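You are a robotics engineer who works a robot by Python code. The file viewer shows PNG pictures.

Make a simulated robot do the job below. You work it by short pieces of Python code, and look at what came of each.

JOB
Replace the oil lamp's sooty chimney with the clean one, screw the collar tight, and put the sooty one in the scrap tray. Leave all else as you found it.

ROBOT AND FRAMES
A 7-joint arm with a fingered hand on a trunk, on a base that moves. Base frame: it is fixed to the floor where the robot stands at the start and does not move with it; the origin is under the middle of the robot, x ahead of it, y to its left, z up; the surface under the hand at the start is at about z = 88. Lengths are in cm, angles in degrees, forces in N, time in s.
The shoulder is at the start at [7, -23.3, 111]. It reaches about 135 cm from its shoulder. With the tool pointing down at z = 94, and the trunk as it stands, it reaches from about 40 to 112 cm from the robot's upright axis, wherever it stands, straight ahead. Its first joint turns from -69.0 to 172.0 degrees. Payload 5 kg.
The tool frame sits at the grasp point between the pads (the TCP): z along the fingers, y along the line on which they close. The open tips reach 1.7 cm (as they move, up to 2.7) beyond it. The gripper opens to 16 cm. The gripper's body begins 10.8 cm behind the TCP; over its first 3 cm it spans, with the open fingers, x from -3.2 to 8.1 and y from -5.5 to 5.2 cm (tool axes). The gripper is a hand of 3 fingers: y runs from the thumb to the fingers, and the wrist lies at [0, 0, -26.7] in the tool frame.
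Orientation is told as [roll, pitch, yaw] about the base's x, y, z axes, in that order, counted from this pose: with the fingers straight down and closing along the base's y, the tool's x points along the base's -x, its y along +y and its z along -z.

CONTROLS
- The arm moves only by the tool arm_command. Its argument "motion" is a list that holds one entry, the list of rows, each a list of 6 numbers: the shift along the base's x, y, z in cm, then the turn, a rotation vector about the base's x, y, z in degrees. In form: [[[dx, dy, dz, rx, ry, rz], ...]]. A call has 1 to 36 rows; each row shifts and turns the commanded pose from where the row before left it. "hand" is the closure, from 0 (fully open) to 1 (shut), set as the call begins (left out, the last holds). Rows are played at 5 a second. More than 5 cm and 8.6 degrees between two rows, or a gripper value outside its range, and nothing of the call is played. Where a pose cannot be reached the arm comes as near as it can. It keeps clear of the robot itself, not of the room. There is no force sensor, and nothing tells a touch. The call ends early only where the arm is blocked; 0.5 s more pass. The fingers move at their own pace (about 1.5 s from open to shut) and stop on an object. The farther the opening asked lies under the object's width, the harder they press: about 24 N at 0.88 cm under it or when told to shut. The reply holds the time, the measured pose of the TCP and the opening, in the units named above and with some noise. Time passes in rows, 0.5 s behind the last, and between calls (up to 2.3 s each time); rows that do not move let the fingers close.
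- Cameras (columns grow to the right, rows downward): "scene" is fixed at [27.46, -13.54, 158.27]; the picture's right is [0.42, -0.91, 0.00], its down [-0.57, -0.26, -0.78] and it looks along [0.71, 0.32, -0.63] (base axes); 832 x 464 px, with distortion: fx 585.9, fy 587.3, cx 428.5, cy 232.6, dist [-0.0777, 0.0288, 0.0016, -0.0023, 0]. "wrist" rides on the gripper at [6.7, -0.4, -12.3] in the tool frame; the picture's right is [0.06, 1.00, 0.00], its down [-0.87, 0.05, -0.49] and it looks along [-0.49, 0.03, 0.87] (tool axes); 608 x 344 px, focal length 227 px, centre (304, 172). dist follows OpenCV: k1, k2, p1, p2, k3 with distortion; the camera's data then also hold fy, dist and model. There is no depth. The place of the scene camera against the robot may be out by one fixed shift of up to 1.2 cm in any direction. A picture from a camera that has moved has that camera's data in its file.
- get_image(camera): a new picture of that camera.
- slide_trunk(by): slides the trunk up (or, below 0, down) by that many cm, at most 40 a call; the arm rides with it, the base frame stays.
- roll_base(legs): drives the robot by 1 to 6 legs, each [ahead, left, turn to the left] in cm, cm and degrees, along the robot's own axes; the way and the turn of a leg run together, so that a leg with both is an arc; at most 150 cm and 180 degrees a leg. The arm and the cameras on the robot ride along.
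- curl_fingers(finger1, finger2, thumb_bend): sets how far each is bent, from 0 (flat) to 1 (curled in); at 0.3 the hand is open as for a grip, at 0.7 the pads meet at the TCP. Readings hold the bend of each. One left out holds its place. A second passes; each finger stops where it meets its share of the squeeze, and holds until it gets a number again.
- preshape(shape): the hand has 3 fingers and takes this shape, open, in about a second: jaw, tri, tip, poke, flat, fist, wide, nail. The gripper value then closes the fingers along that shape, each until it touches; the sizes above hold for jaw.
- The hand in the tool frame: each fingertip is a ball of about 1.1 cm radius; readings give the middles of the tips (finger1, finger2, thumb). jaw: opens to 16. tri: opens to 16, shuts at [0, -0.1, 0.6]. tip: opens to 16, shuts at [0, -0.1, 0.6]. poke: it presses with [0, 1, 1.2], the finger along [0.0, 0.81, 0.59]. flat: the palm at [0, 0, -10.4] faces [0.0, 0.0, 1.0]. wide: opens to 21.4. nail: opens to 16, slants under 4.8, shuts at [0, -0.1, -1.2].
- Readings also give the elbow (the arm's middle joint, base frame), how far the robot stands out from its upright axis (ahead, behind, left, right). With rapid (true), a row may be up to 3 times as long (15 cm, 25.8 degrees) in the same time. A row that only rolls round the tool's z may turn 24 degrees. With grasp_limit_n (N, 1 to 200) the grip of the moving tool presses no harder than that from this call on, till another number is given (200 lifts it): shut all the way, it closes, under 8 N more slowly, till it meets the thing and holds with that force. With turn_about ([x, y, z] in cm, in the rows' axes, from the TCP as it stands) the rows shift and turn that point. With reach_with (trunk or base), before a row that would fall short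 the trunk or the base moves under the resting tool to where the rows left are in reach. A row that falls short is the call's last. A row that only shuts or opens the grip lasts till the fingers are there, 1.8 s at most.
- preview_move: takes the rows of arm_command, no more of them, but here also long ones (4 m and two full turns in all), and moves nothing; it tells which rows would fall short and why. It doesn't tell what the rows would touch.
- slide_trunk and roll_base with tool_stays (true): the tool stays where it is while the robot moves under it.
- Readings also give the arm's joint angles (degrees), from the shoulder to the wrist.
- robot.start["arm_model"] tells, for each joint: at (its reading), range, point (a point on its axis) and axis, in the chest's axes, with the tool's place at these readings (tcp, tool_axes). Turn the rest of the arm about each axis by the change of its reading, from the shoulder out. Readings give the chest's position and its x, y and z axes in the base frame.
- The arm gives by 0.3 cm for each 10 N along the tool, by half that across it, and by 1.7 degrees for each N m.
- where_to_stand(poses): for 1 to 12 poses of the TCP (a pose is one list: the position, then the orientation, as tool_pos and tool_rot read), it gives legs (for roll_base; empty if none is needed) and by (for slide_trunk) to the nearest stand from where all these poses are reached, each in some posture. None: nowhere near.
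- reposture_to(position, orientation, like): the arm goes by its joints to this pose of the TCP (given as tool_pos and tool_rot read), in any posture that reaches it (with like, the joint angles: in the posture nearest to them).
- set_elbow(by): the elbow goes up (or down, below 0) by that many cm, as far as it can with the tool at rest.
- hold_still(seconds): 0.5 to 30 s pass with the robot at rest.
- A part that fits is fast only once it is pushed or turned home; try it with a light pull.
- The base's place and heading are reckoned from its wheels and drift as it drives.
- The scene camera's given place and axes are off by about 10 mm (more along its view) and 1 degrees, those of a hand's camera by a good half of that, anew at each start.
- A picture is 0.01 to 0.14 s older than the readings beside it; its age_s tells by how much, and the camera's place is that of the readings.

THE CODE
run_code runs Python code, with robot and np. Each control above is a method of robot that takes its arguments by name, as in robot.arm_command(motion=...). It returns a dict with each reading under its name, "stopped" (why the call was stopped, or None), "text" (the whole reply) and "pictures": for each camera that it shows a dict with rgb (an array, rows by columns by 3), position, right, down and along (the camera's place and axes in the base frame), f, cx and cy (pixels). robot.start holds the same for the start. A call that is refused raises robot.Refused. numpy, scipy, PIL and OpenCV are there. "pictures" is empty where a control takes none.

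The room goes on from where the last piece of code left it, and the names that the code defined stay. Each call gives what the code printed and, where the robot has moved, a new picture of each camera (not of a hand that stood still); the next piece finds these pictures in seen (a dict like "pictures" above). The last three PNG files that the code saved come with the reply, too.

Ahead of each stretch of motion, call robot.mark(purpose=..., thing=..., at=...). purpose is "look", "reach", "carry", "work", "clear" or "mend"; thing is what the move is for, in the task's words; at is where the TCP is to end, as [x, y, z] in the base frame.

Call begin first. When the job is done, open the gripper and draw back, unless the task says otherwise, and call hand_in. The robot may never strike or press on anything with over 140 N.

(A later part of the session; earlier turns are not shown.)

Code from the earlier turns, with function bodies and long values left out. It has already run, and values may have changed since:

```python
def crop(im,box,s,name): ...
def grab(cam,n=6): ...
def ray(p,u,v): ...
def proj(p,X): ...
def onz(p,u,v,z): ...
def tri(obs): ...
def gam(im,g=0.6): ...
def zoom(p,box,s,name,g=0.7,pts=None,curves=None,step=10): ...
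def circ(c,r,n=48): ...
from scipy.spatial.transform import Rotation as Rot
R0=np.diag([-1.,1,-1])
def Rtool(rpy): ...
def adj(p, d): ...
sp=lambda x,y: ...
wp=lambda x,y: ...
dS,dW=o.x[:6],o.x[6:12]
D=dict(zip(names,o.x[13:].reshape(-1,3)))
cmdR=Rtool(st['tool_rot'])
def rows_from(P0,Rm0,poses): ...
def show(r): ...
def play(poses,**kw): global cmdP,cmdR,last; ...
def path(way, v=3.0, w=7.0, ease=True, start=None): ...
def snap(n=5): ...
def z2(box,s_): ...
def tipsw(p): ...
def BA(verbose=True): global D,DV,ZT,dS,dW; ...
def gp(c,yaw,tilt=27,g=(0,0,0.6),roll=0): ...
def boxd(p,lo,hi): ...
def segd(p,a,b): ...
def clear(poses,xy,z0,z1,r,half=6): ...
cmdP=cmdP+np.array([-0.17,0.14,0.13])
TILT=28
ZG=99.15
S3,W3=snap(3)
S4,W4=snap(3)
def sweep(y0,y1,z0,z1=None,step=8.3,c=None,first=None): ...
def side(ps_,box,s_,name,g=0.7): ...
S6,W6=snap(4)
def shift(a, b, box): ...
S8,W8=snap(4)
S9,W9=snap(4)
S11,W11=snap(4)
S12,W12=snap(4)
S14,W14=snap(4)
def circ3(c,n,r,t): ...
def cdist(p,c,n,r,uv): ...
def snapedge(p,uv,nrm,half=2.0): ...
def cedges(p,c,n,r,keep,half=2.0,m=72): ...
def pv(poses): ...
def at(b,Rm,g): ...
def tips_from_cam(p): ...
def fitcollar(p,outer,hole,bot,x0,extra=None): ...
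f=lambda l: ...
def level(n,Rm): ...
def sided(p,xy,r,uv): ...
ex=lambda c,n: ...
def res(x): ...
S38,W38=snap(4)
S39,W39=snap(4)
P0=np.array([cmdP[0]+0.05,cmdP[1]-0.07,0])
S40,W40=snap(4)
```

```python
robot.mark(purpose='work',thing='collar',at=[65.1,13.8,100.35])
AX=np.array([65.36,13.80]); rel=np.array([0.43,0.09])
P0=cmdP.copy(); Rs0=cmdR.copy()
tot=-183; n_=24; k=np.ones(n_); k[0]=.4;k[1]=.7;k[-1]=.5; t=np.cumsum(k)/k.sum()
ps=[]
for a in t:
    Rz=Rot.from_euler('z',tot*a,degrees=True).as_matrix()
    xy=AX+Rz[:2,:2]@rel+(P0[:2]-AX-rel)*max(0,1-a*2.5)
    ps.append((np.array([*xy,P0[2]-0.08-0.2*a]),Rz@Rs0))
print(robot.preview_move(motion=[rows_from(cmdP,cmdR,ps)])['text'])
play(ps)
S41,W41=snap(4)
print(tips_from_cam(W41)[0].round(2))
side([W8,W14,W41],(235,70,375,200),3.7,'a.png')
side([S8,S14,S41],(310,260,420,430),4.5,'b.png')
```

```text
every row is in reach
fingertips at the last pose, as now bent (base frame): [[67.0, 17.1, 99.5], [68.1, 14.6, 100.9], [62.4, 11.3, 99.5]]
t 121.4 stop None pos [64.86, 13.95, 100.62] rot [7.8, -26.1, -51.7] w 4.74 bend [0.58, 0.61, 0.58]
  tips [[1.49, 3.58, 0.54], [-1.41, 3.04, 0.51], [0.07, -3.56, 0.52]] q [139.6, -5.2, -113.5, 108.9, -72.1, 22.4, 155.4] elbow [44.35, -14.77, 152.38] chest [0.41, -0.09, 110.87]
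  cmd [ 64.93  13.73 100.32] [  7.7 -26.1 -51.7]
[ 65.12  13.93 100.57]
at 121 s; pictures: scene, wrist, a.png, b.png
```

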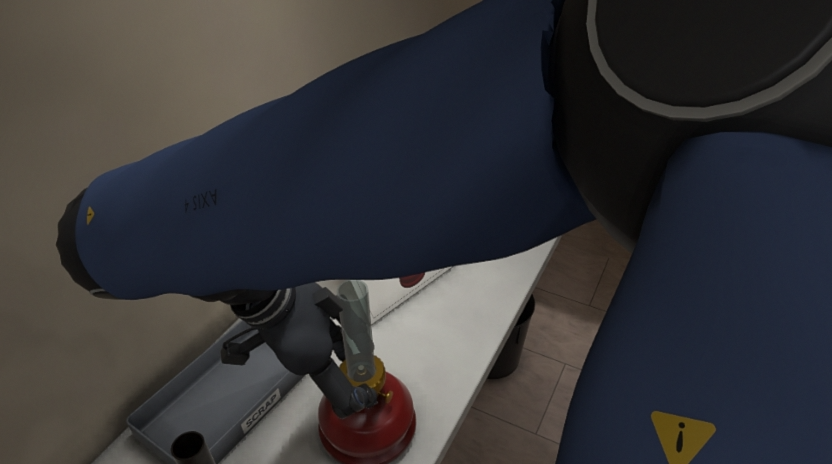

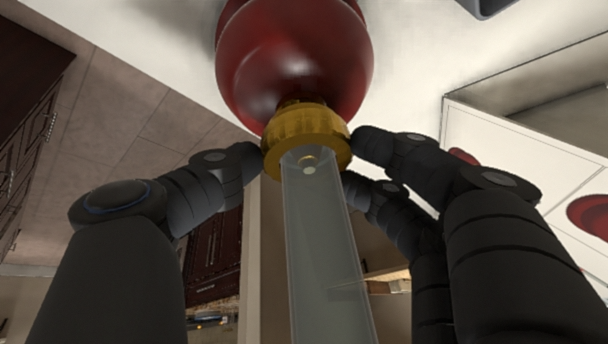

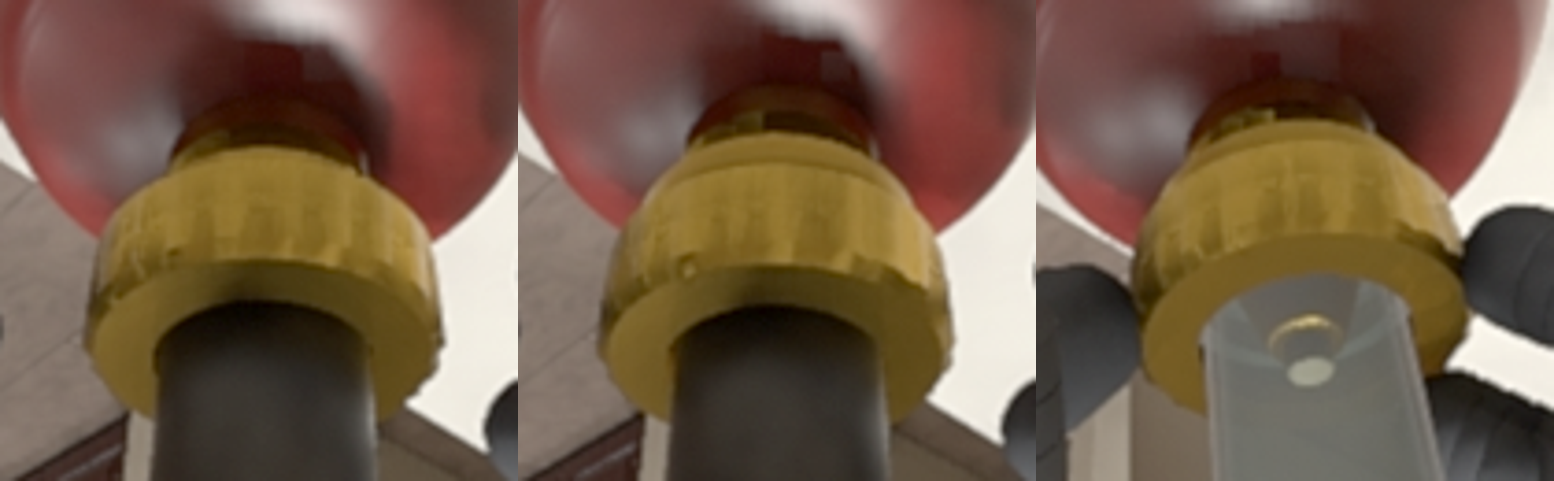

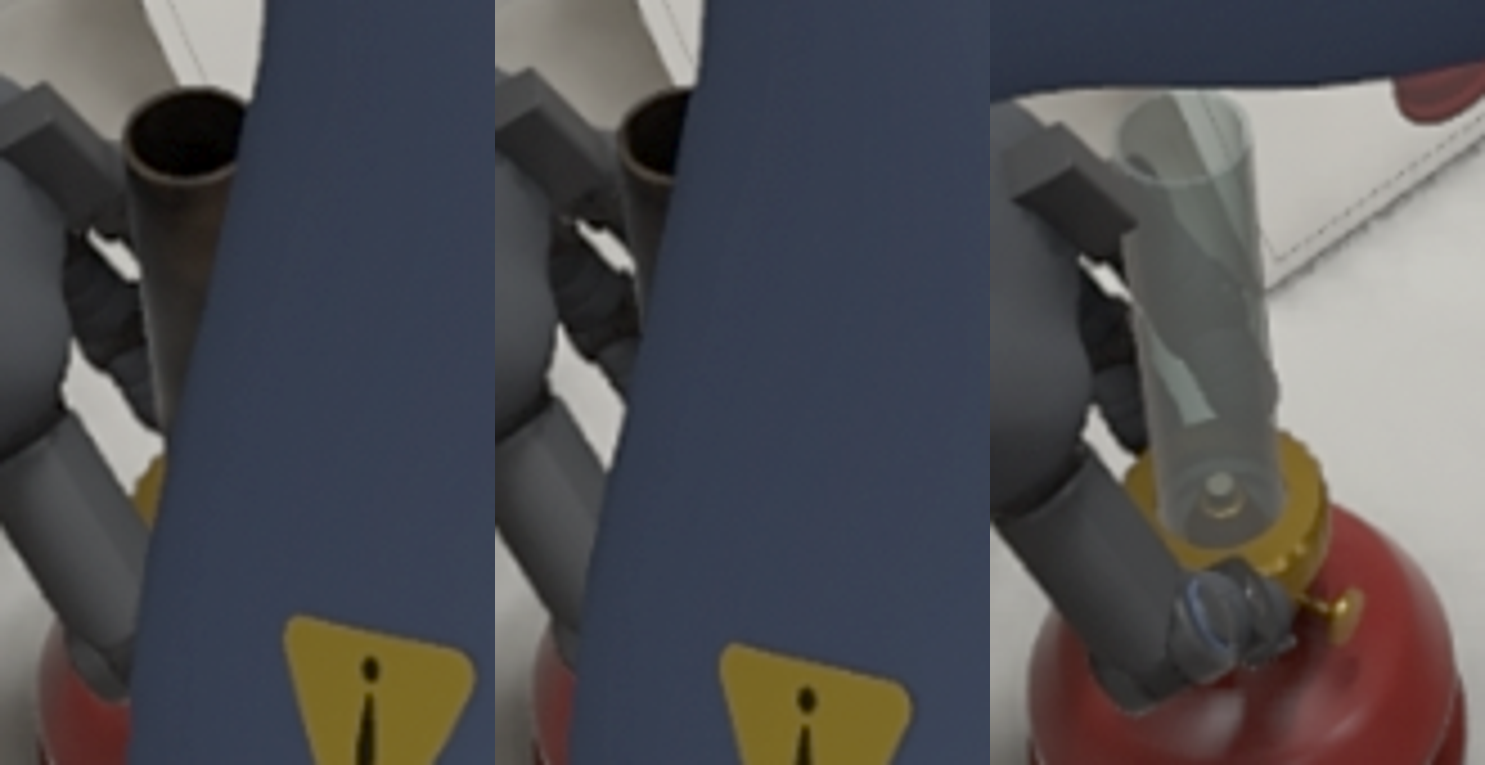

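```python
L=np.array([65.34,13.83])
def swingback(z,y1=130):
    # from the present pose to the standard grip at yaw y1, blending in any offset
    e=Rot.from_matrix(cmdR@R0).as_euler('xyz',degrees=True); y0=e[2]
    base=sweep(y0,y1,z); p0,r0=gp([*L,z],y0,TILT)
    dp=r0.T@(cmdP-p0); dr=Rot.from_matrix(r0.T@cmdR).as_rotvec()
    out=[]
    for i,(p,m) in enumerate(base):
        a=max(0,1-(i+1)/14.); out.append((p+m@dp*a,m@Rot.from_rotvec(dr*a).as_matrix()))
    return out
play([(cmdP,cmdR)],hand=0.48,grasp_limit_n=200)
ps=swingback(ZG+0.3); print(np.linalg.norm(np.array(rows_from(cmdP,cmdR,ps))[:,3:],axis=1).max())
play(ps)
S42,W42=snap(4)
side([W9,W11,W42],(235,70,375,200),3.7,'a.png')
play([(cmdP,cmdR)],hand=1.0)
play(sweep(130,-52,ZG+0.3,ZG+0.1))
S43,W43=snap(4)
side([W3,W8,W43],(235,70,375,200),3.7,'b.png')
side([S4,S43],(310,330,420,440),6,'c.png')
```

```text
t 122.9 stop None pos [64.83, 13.82, 100.27] rot [7.3, -26.0, -51.5] w 8.37 bend [0.49, 0.49, 0.49]
  tips [[1.53, 5.32, 0.63], [-1.51, 5.35, 0.61], [-0.06, -5.42, 0.43]] q [139.4, -5.3, -113.7, 108.9, -72.1, 22.6, 155.2] elbow [44.23, -14.97, 152.05] chest [0.45, -0.05, 110.81]
  cmd [ 64.93  13.73 100.32] [  7.7 -26.1 -51.7]
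8.2597
t 128.0 stop None pos [65.5, 13.59, 100.09] rot [-0.3, -27.9, 130.5] w 8.36 bend [0.49, 0.49, 0.49]
  tips [[1.43, 5.22, 0.6], [-1.51, 5.35, 0.61], [-0.06, -5.42, 0.43]] q [133.1, 14.5, -126.5, 103.0, -25.8, 51.0, -23.0] elbow [48.71, -34.5, 147.14] chest [0.53, -0.12, 111.03]
  cmd [65.52 13.61 99.98] [  0. -28. 130.]
t 130.0 stop None pos [65.55, 13.69, 99.94] rot [-0.1, -28.1, 130.3] w 5.05 bend [0.58, 0.58, 0.57]
  tips [[1.52, 3.53, 0.66], [-1.48, 3.41, 0.61], [0.01, -3.67, 0.46]] q [132.9, 14.6, -126.4, 102.9, -25.7, 51.0, -22.9] elbow [48.82, -34.75, 146.7] chest [0.54, -0.08, 111.03]
  cmd [65.52 13.61 99.98] [  0. -28. 130.]
t 135.0 stop None pos [65.15, 14.25, 99.97] rot [0.1, -27.8, -52.5] w 5.04 bend [0.58, 0.58, 0.57]
  tips [[1.48, 3.37, 0.56], [-1.48, 3.41, 0.61], [0.01, -3.67, 0.46]] q [141.0, -10.9, -118.1, 102.9, -72.7, 31.5, 152.4] elbow [42.49, -9.56, 152.18] chest [0.45, -0.05, 110.85]
  cmd [65.17 14.05 99.78] [  0. -28. -52.]
at 135 s; pictures: scene, wrist, a.png, b.png, c.png
```

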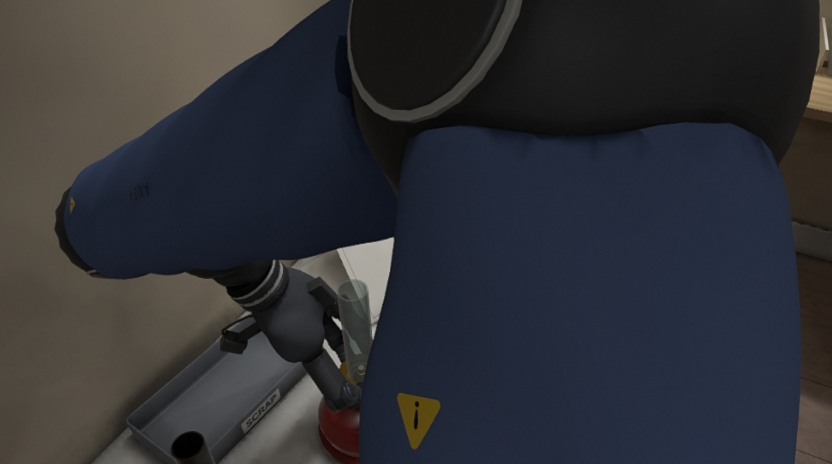

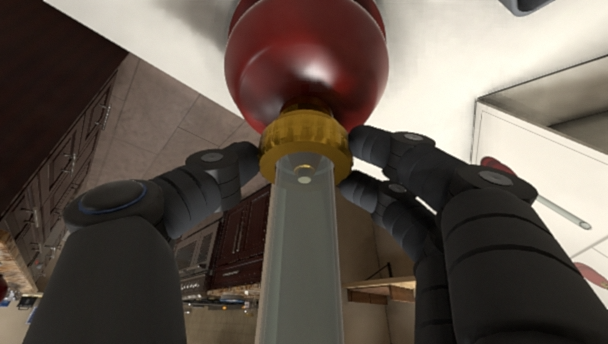

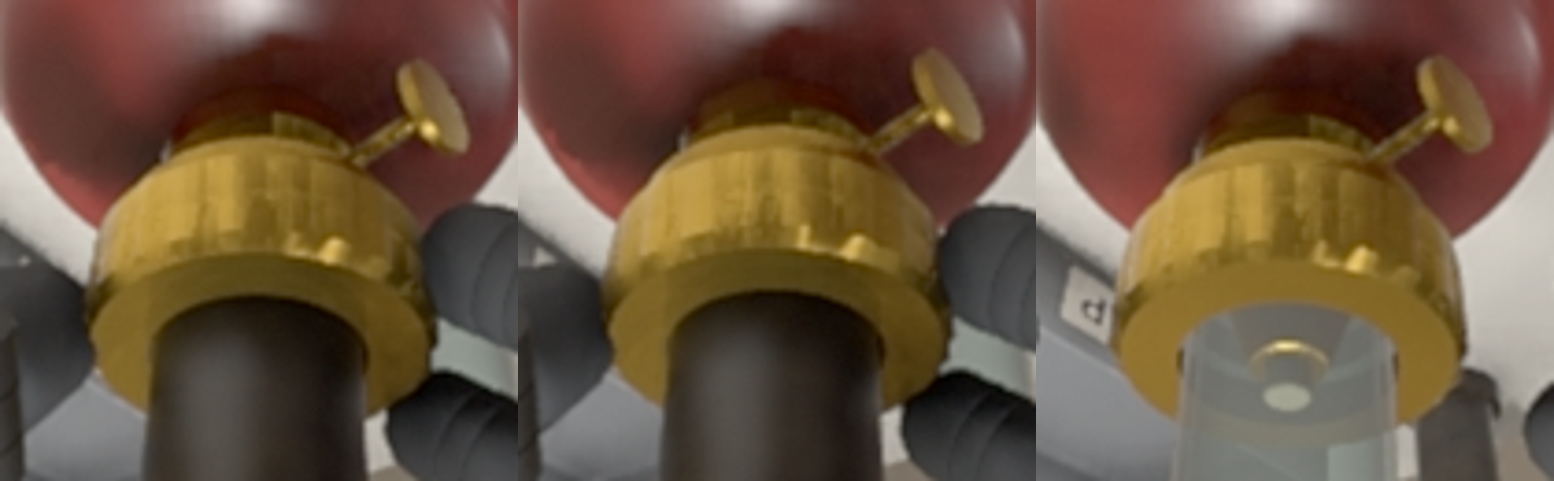

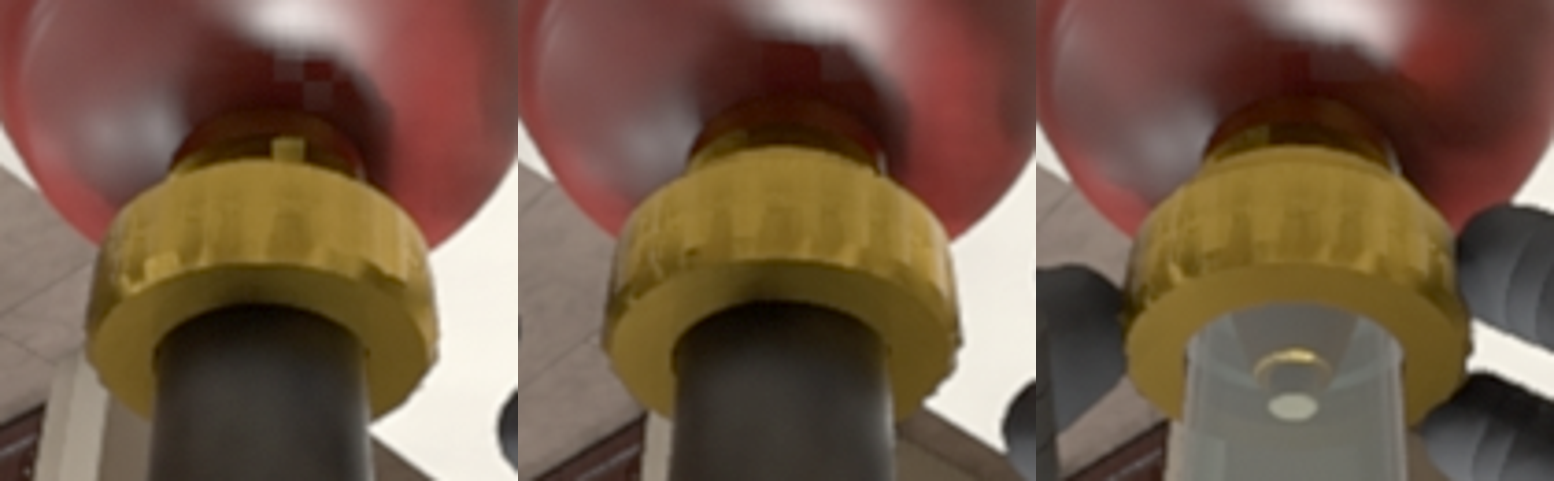

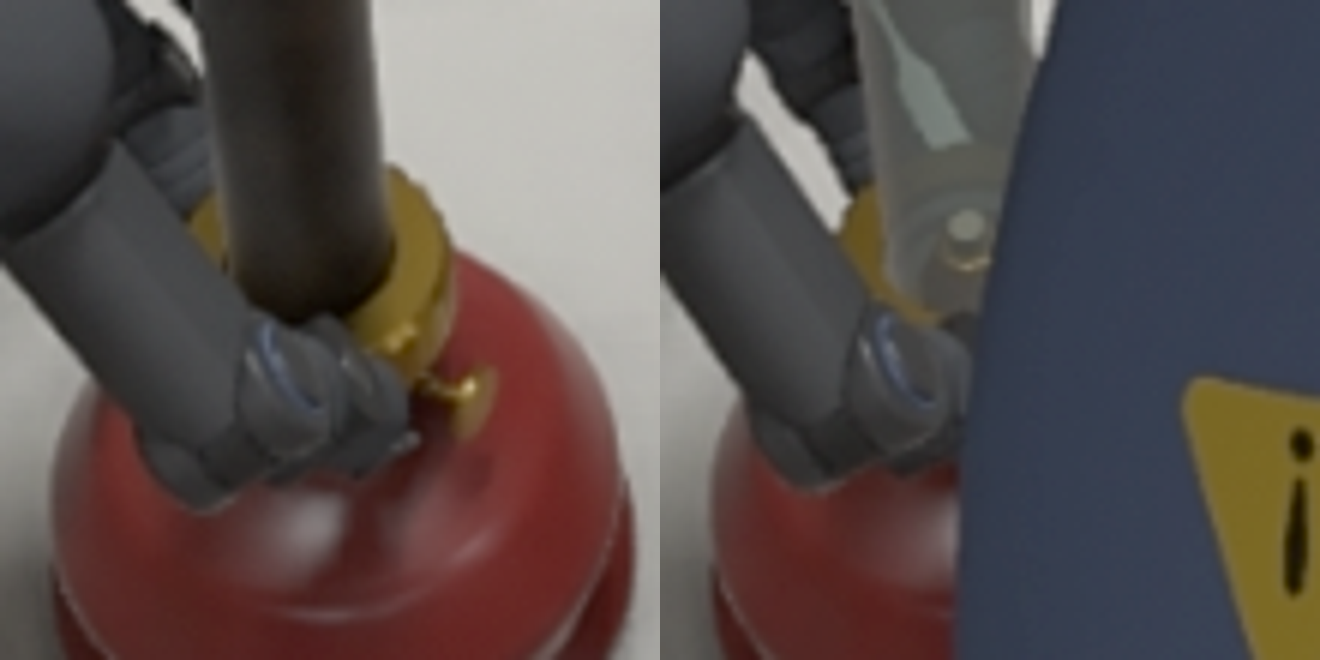

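```python
play([(cmdP,cmdR)],hand=0.48)
play(swingback(ZG+0.15))
S44,W44=snap(4)
play([(cmdP,cmdR)],hand=1.0)
play(sweep(130,-52,ZG+0.15,ZG-0.02))
S45,W45=snap(4)
play([(cmdP,cmdR)],hand=0.48)
play(swingback(ZG+0.05))
S46,W46=snap(4)
side([W6,W9,W44,W46],(245,70,375,200),3,'a.png')
side([W3,W8,W45],(235,70,375,200),3.7,'b.png')
def knobaz(p):
    ww=adj(p,dW); return ww
print(shift(W42,W44,(335,80,365,114)),shift(W42,W46,(335,80,365,114)))
```

```text
t 136.2 stop None pos [65.16, 14.3, 99.94] rot [-0.1, -27.8, -52.1] w 8.23 bend [0.5, 0.49, 0.49]
  tips [[1.48, 5.1, 0.59], [-1.44, 5.2, 0.58], [0.0, -5.38, 0.55]] q [140.9, -10.9, -118.0, 102.9, -72.7, 31.3, 152.1] elbow [42.76, -9.42, 152.18] chest [0.46, -0.03, 110.85]
  cmd [65.17 14.05 99.78] [  0. -28. -52.]
t 141.2 stop None pos [65.6, 13.66, 99.91] rot [-0.5, -28.2, 130.3] w 8.27 bend [0.49, 0.49, 0.49]
  tips [[1.48, 5.16, 0.61], [-1.44, 5.2, 0.58], [0.0, -5.38, 0.55]] q [134.6, 13.4, -129.6, 103.3, -20.8, 51.1, -20.7] elbow [47.92, -33.36, 148.01] chest [0.55, -0.29, 111.02]
  cmd [65.52 13.61 99.83] [  0. -28. 130.]
t 143.2 stop None pos [65.68, 13.86, 99.83] rot [-0.3, -28.1, 130.1] w 4.98 bend [0.58, 0.58, 0.57]
  tips [[1.53, 3.45, 0.6], [-1.59, 3.46, 0.52], [-0.01, -3.72, 0.5]] q [134.6, 13.4, -129.6, 103.3, -20.8, 51.0, -20.5] elbow [48.15, -33.44, 147.84] chest [0.57, -0.27, 111.02]
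  cmd [65.52 13.61 99.83] [  0. -28. 130.]
t 148.2 stop None pos [65.18, 14.2, 99.66] rot [-0.2, -27.9, -52.0] w 4.98 bend [0.58, 0.58, 0.57]
  tips [[1.51, 3.41, 0.58], [-1.54, 3.45, 0.51], [-0.01, -3.72, 0.5]] q [140.4, -10.9, -117.8, 102.8, -73.2, 31.1, 152.1] elbow [42.86, -9.64, 151.99] chest [0.41, -0.24, 111.01]
  cmd [65.17 14.05 99.66] [  0. -28. -52.]
t 149.4 stop None pos [65.22, 14.32, 99.65] rot [-0.3, -28.1, -51.8] w 8.3 bend [0.5, 0.49, 0.49]
  tips [[1.52, 5.11, 0.57], [-1.51, 5.21, 0.7], [0.01, -5.41, 0.47]] q [140.5, -11.1, -117.8, 102.8, -73.3, 31.0, 151.9] elbow [43.2, -9.38, 151.61] chest [0.5, -0.07, 110.87]
  cmd [65.17 14.05 99.66] [  0. -28. -52.]
t 154.5 stop None pos [65.44, 13.68, 99.8] rot [-0.5, -27.9, 130.3] w 8.3 bend [0.5, 0.49, 0.49]
  tips [[1.52, 5.11, 0.57], [-1.51, 5.21, 0.7], [0.01, -5.41, 0.47]] q [134.9, 13.3, -129.9, 103.7, -20.5, 50.9, -20.5] elbow [47.97, -33.61, 148.03] chest [0.58, -0.24, 110.88]
  cmd [65.52 13.61 99.73] [  0. -28. 130.]
(1.72, 2.61, 0.974) (-1.0, 2.49, 0.972)
at 154 s; pictures: scene, wrist, a.png, b.png
```

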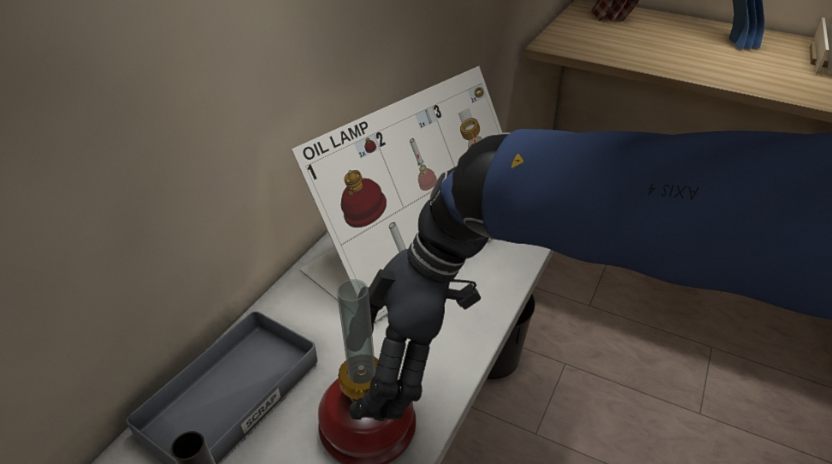

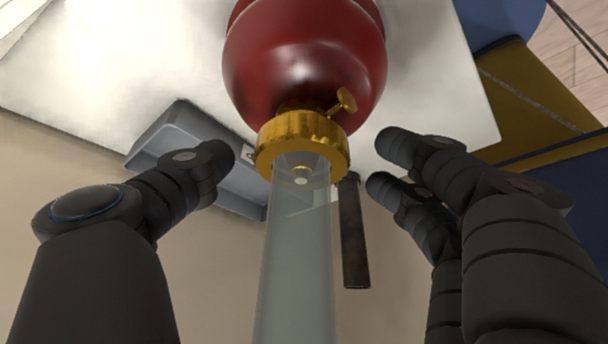

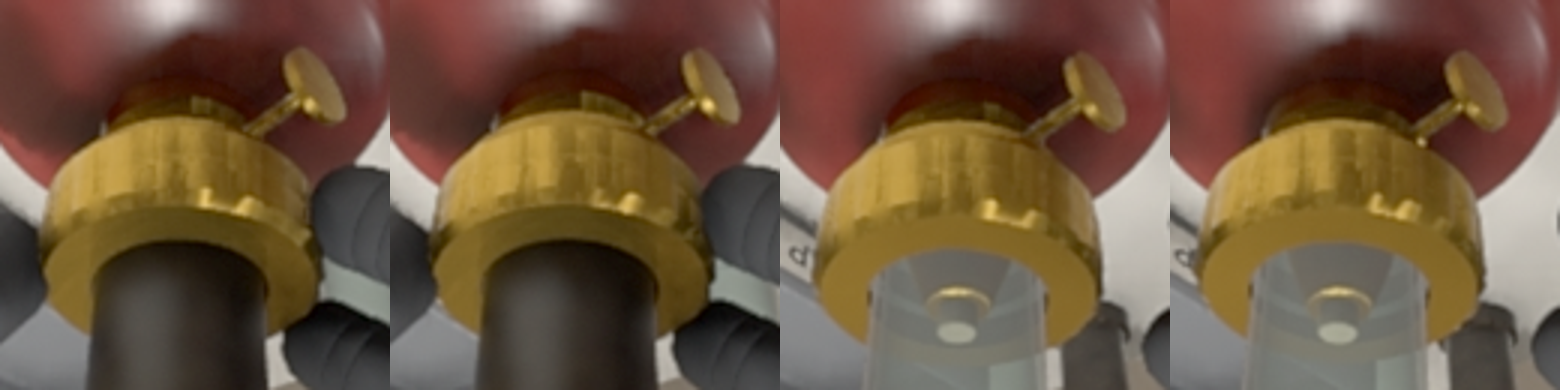

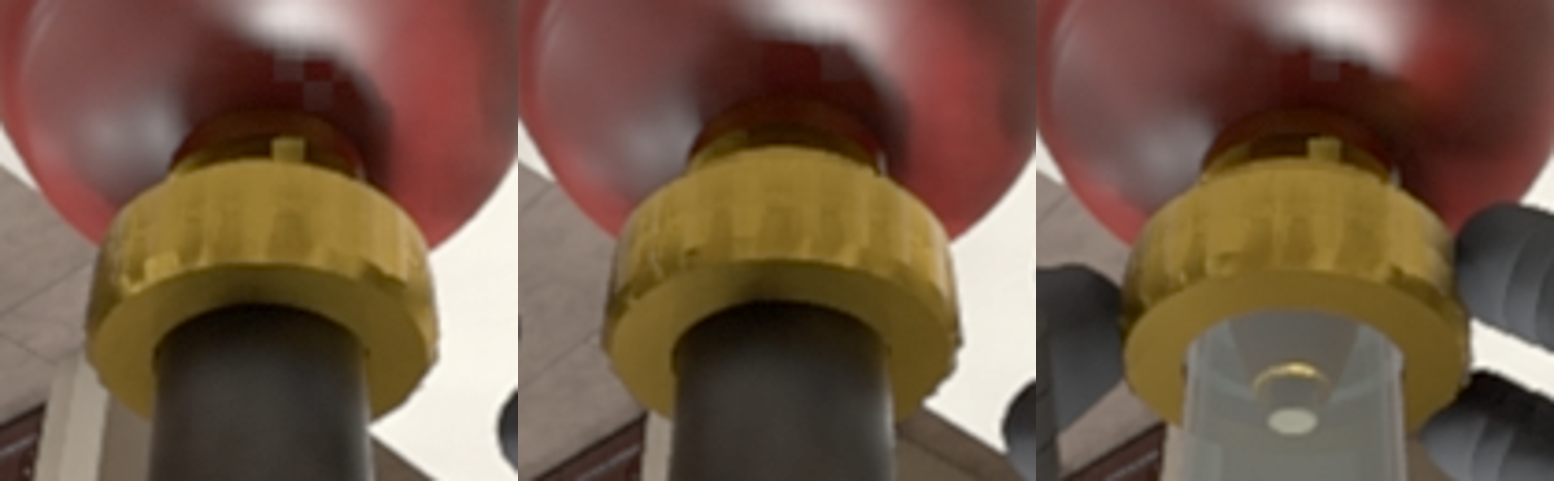

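```python
LM=np.array([65.36,13.93])
def knobs(az=(-91,-101,-111,-121)): return [[*(LM+3.72*np.array([np.cos(np.radians(a)),np.sin(np.radians(a))])),96.62] for a in az]
play([(cmdP,cmdR)],hand=1.0)
play(sweep(130,15,ZG+0.05,ZG-0.06))
S47,W47=snap(4)
zoom(W46,(225,60,385,200),5,'a.png',pts=proj(adj(W46,dW),knobs()))
zoom(W47,(225,60,385,200),5,'b.png',pts=proj(adj(W47,dW),knobs()))
```

```text
t 156.5 stop None pos [65.51, 13.8, 99.83] rot [-0.4, -28.0, 130.3] w 4.95 bend [0.58, 0.59, 0.57]
  tips [[1.45, 3.43, 0.65], [-1.5, 3.41, 0.55], [0.04, -3.85, 0.49]] q [134.8, 13.4, -129.9, 103.6, -20.4, 50.9, -20.4] elbow [47.78, -33.65, 148.28] chest [0.62, -0.22, 110.88]
  cmd [65.52 13.61 99.73] [  0. -28. 130.]
t 159.8 stop None pos [65.2, 13.83, 99.63] rot [-0.1, -28.0, 15.2] w 4.93 bend [0.58, 0.58, 0.57]
  tips [[1.45, 3.43, 0.65], [-1.5, 3.41, 0.55], [-0.03, -3.72, 0.47]] q [142.0, 6.6, -117.7, 121.9, -50.2, 6.1, 99.1] elbow [43.01, -26.29, 153.93] chest [0.41, -0.13, 110.93]
  cmd [65.07 13.76 99.62] [ -0. -28.  15.]
at 160 s; pictures: scene, wrist, a.png, b.png
```

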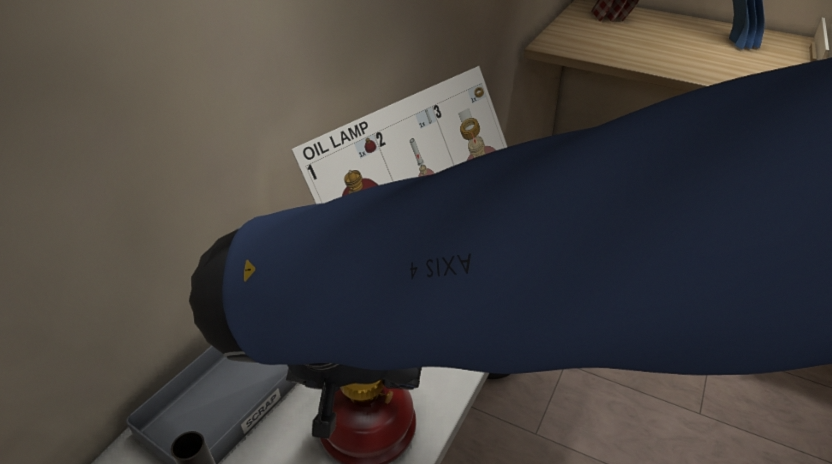

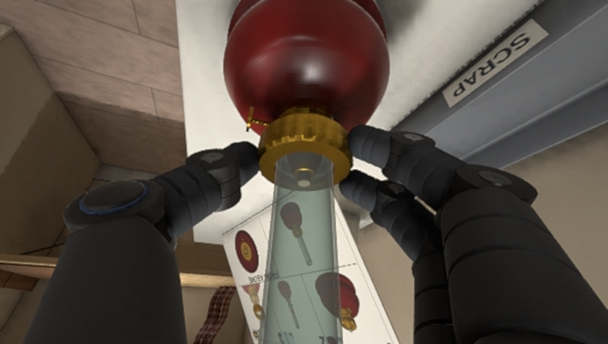

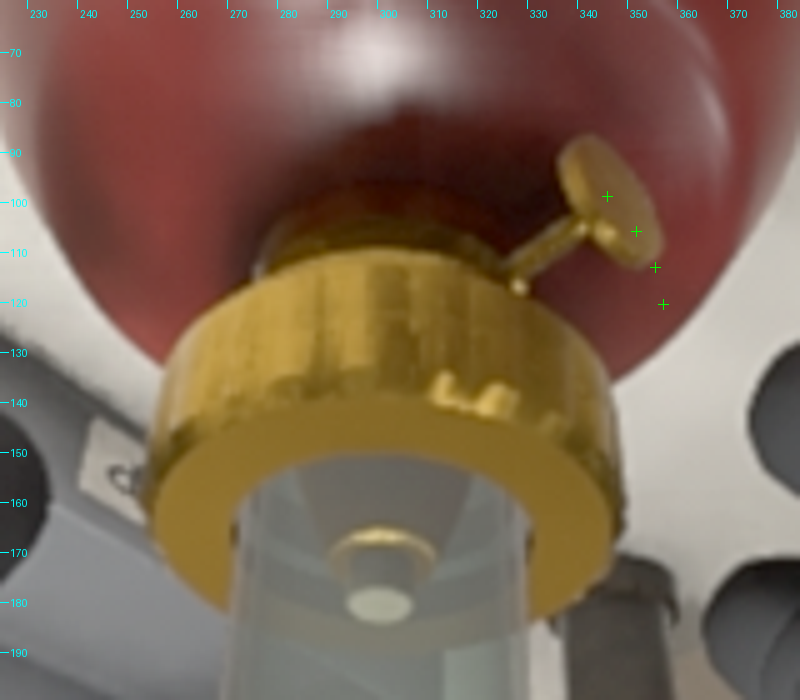

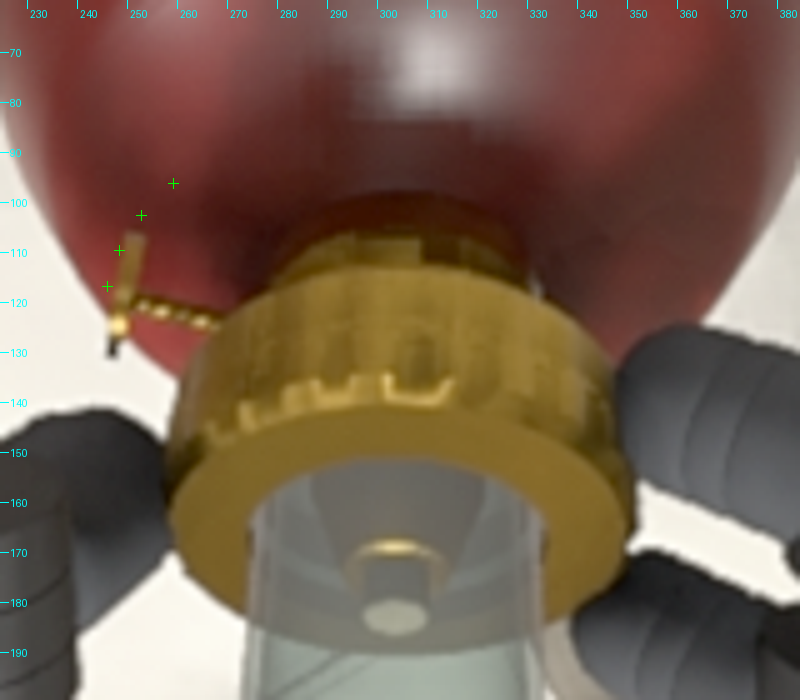

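```python
play(sweep(15,-7,ZG-0.06,ZG-0.08,step=7))
S48,W48=snap(4)
zoom(W48,(225,60,385,200),5,'b.png',pts=proj(adj(W48,dW),knobs()))
side([W47,W48],(235,90,375,200),5.5,'a.png')
```

```text
t 161.2 stop None pos [65.06, 13.94, 99.67] rot [0.2, -27.8, -7.2] w 4.89 bend [0.58, 0.58, 0.57]
  tips [[1.45, 3.43, 0.65], [-1.5, 3.41, 0.55], [-0.03, -3.72, 0.47]] q [142.9, -0.3, -116.8, 117.7, -58.3, 12.0, 120.9] elbow [42.15, -19.66, 154.64] chest [0.39, -0.17, 110.88]
  cmd [65.06 13.86 99.6 ] [  0. -28.  -7.]
at 161 s; pictures: scene, wrist, b.png, a.png
```

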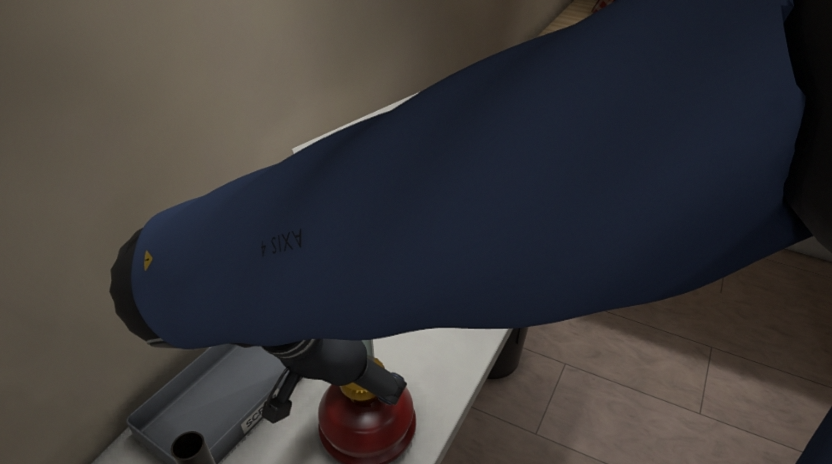

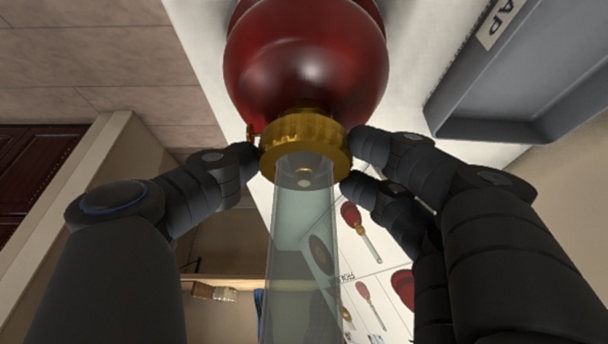

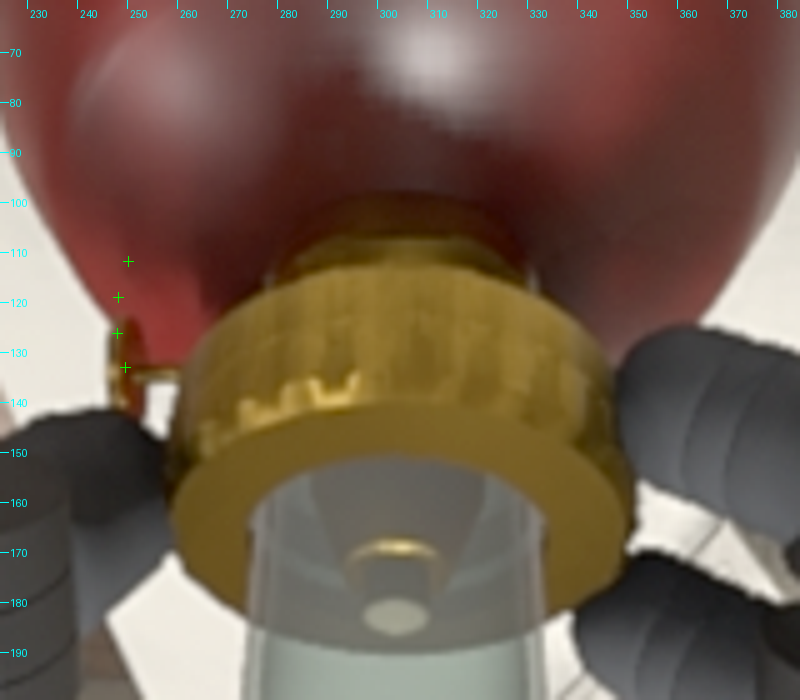

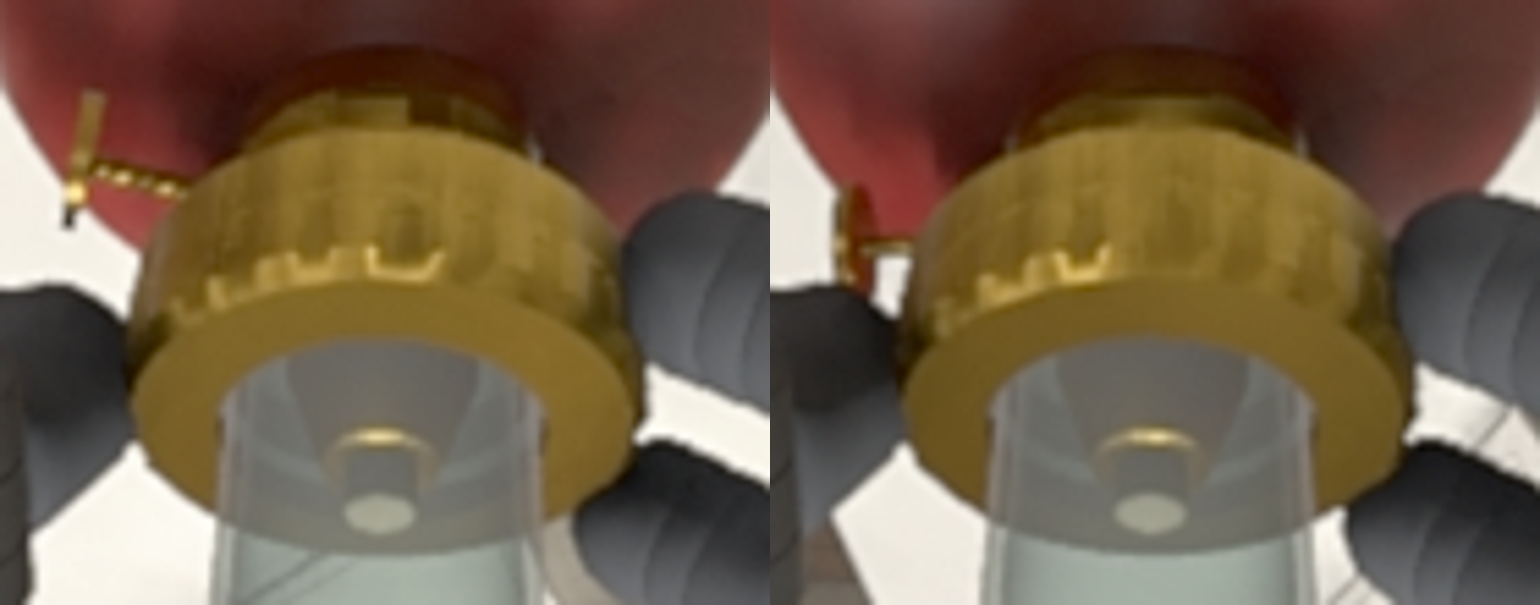

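```python
play(sweep(-7,-27,ZG-0.08,ZG-0.1,step=7))
S49,W49=snap(4)
zoom(W49,(225,60,385,200),5,'b.png',pts=proj(adj(W49,dW),knobs()))
side([W48,W49],(235,90,375,200),5.5,'a.png')
zoom(S49,(320,340,420,430),7,'c.png',pts=proj(adj(S49,dS),knobs()))
```

```text
t 162.3 stop None pos [65.16, 14.03, 99.73] rot [0.3, -27.9, -27.2] w 4.89 bend [0.59, 0.58, 0.57]
  tips [[1.45, 3.43, 0.65], [-1.5, 3.41, 0.55], [-0.03, -3.72, 0.47]] q [142.2, -5.4, -116.4, 112.2, -65.3, 19.4, 136.9] elbow [42.33, -14.89, 153.77] chest [0.42, -0.12, 110.95]
  cmd [65.09 13.96 99.58] [  0. -28. -27.]
at 162 s; pictures: scene, wrist, b.png, a.png, c.png
```

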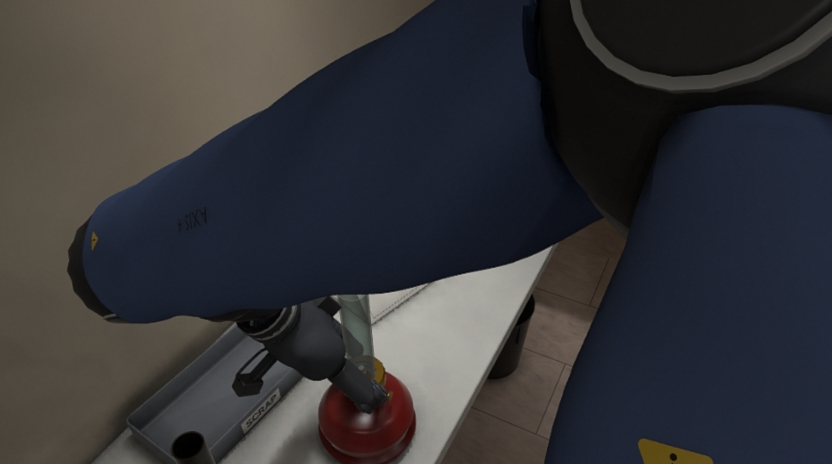

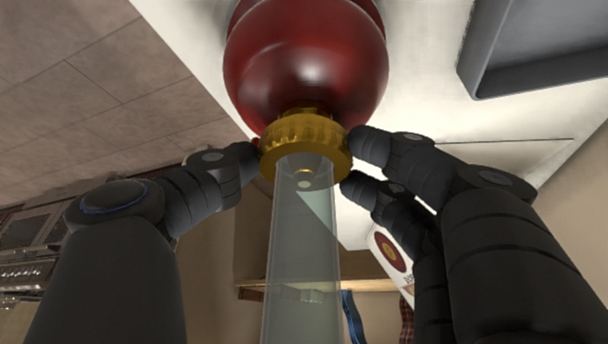

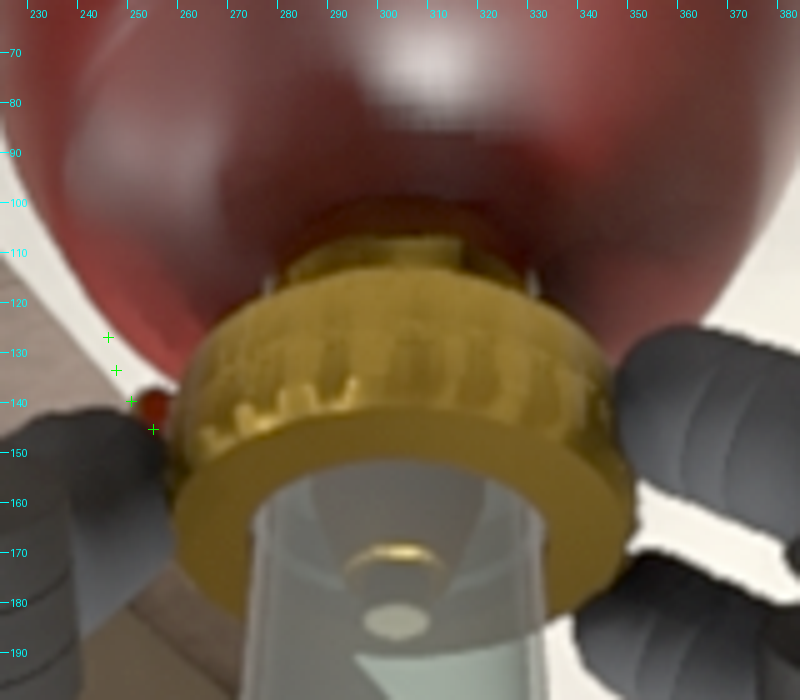

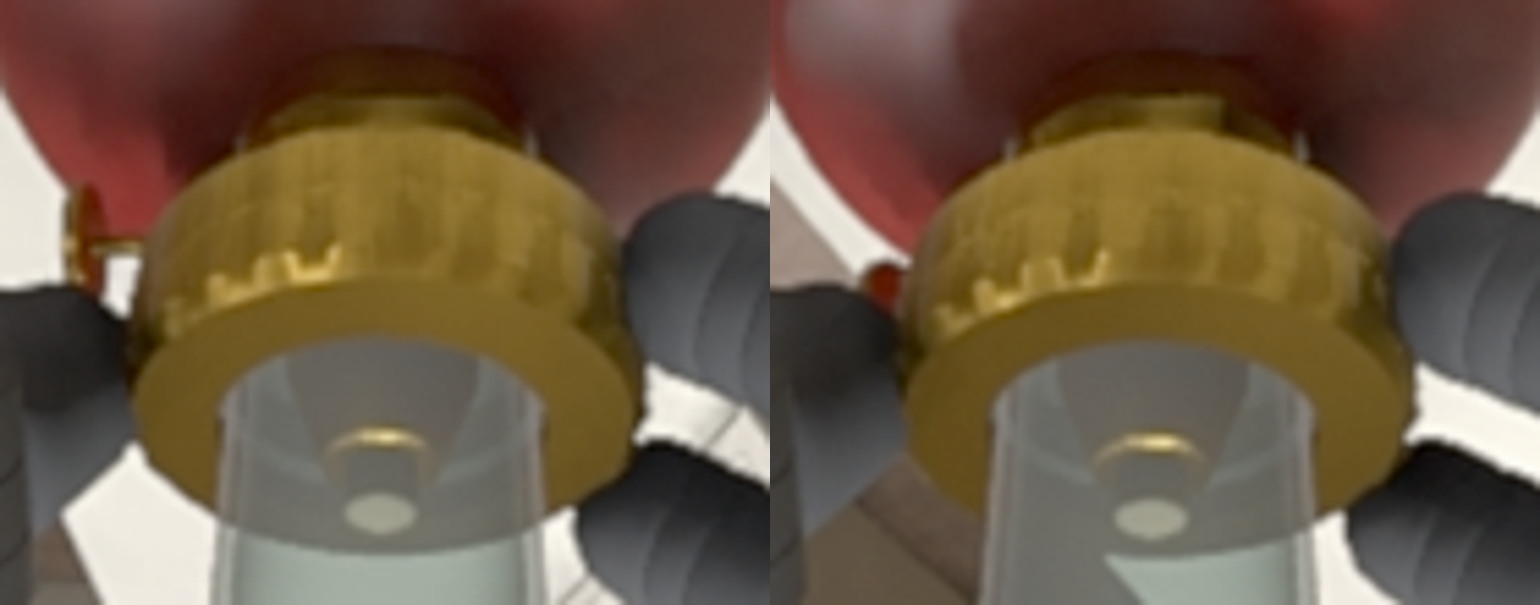

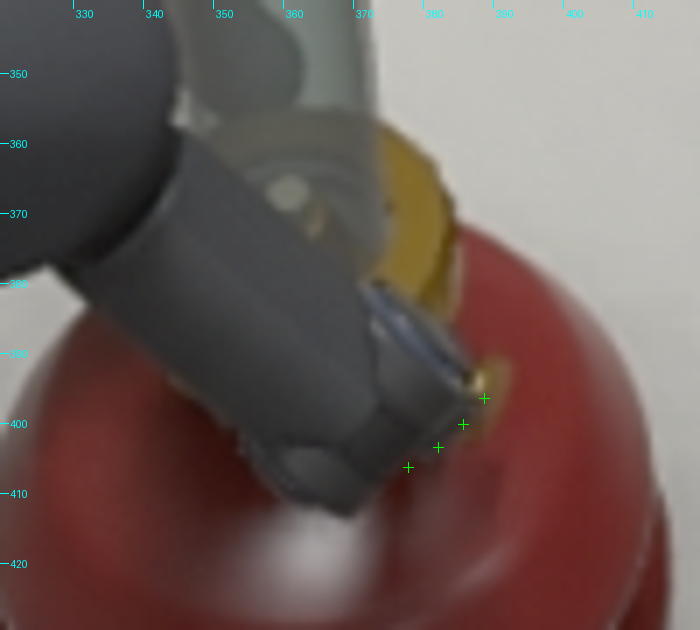

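```python
play(sweep(-27,-46,ZG-0.1,ZG-0.12,step=7))
S50,W50=snap(4)
side([W49,W50],(235,90,375,200),5.5,'a.png')
side([W4,W50],(235,90,375,200),5.5,'b.png')
side([S4,S50],(320,340,420,430),7,'c.png')
```

```text
t 163.4 stop None pos [65.17, 14.03, 99.57] rot [0.0, -27.9, -45.4] w 4.89 bend [0.59, 0.58, 0.57]
  tips [[1.45, 3.43, 0.65], [-1.5, 3.41, 0.55], [-0.03, -3.72, 0.47]] q [140.9, -9.6, -117.1, 105.5, -71.4, 27.8, 148.4] elbow [42.83, -10.84, 152.39] chest [0.43, -0.11, 110.92]
  cmd [65.14 14.03 99.56] [  0. -28. -46.]
at 163 s; pictures: scene, wrist, a.png, b.png, c.png
```

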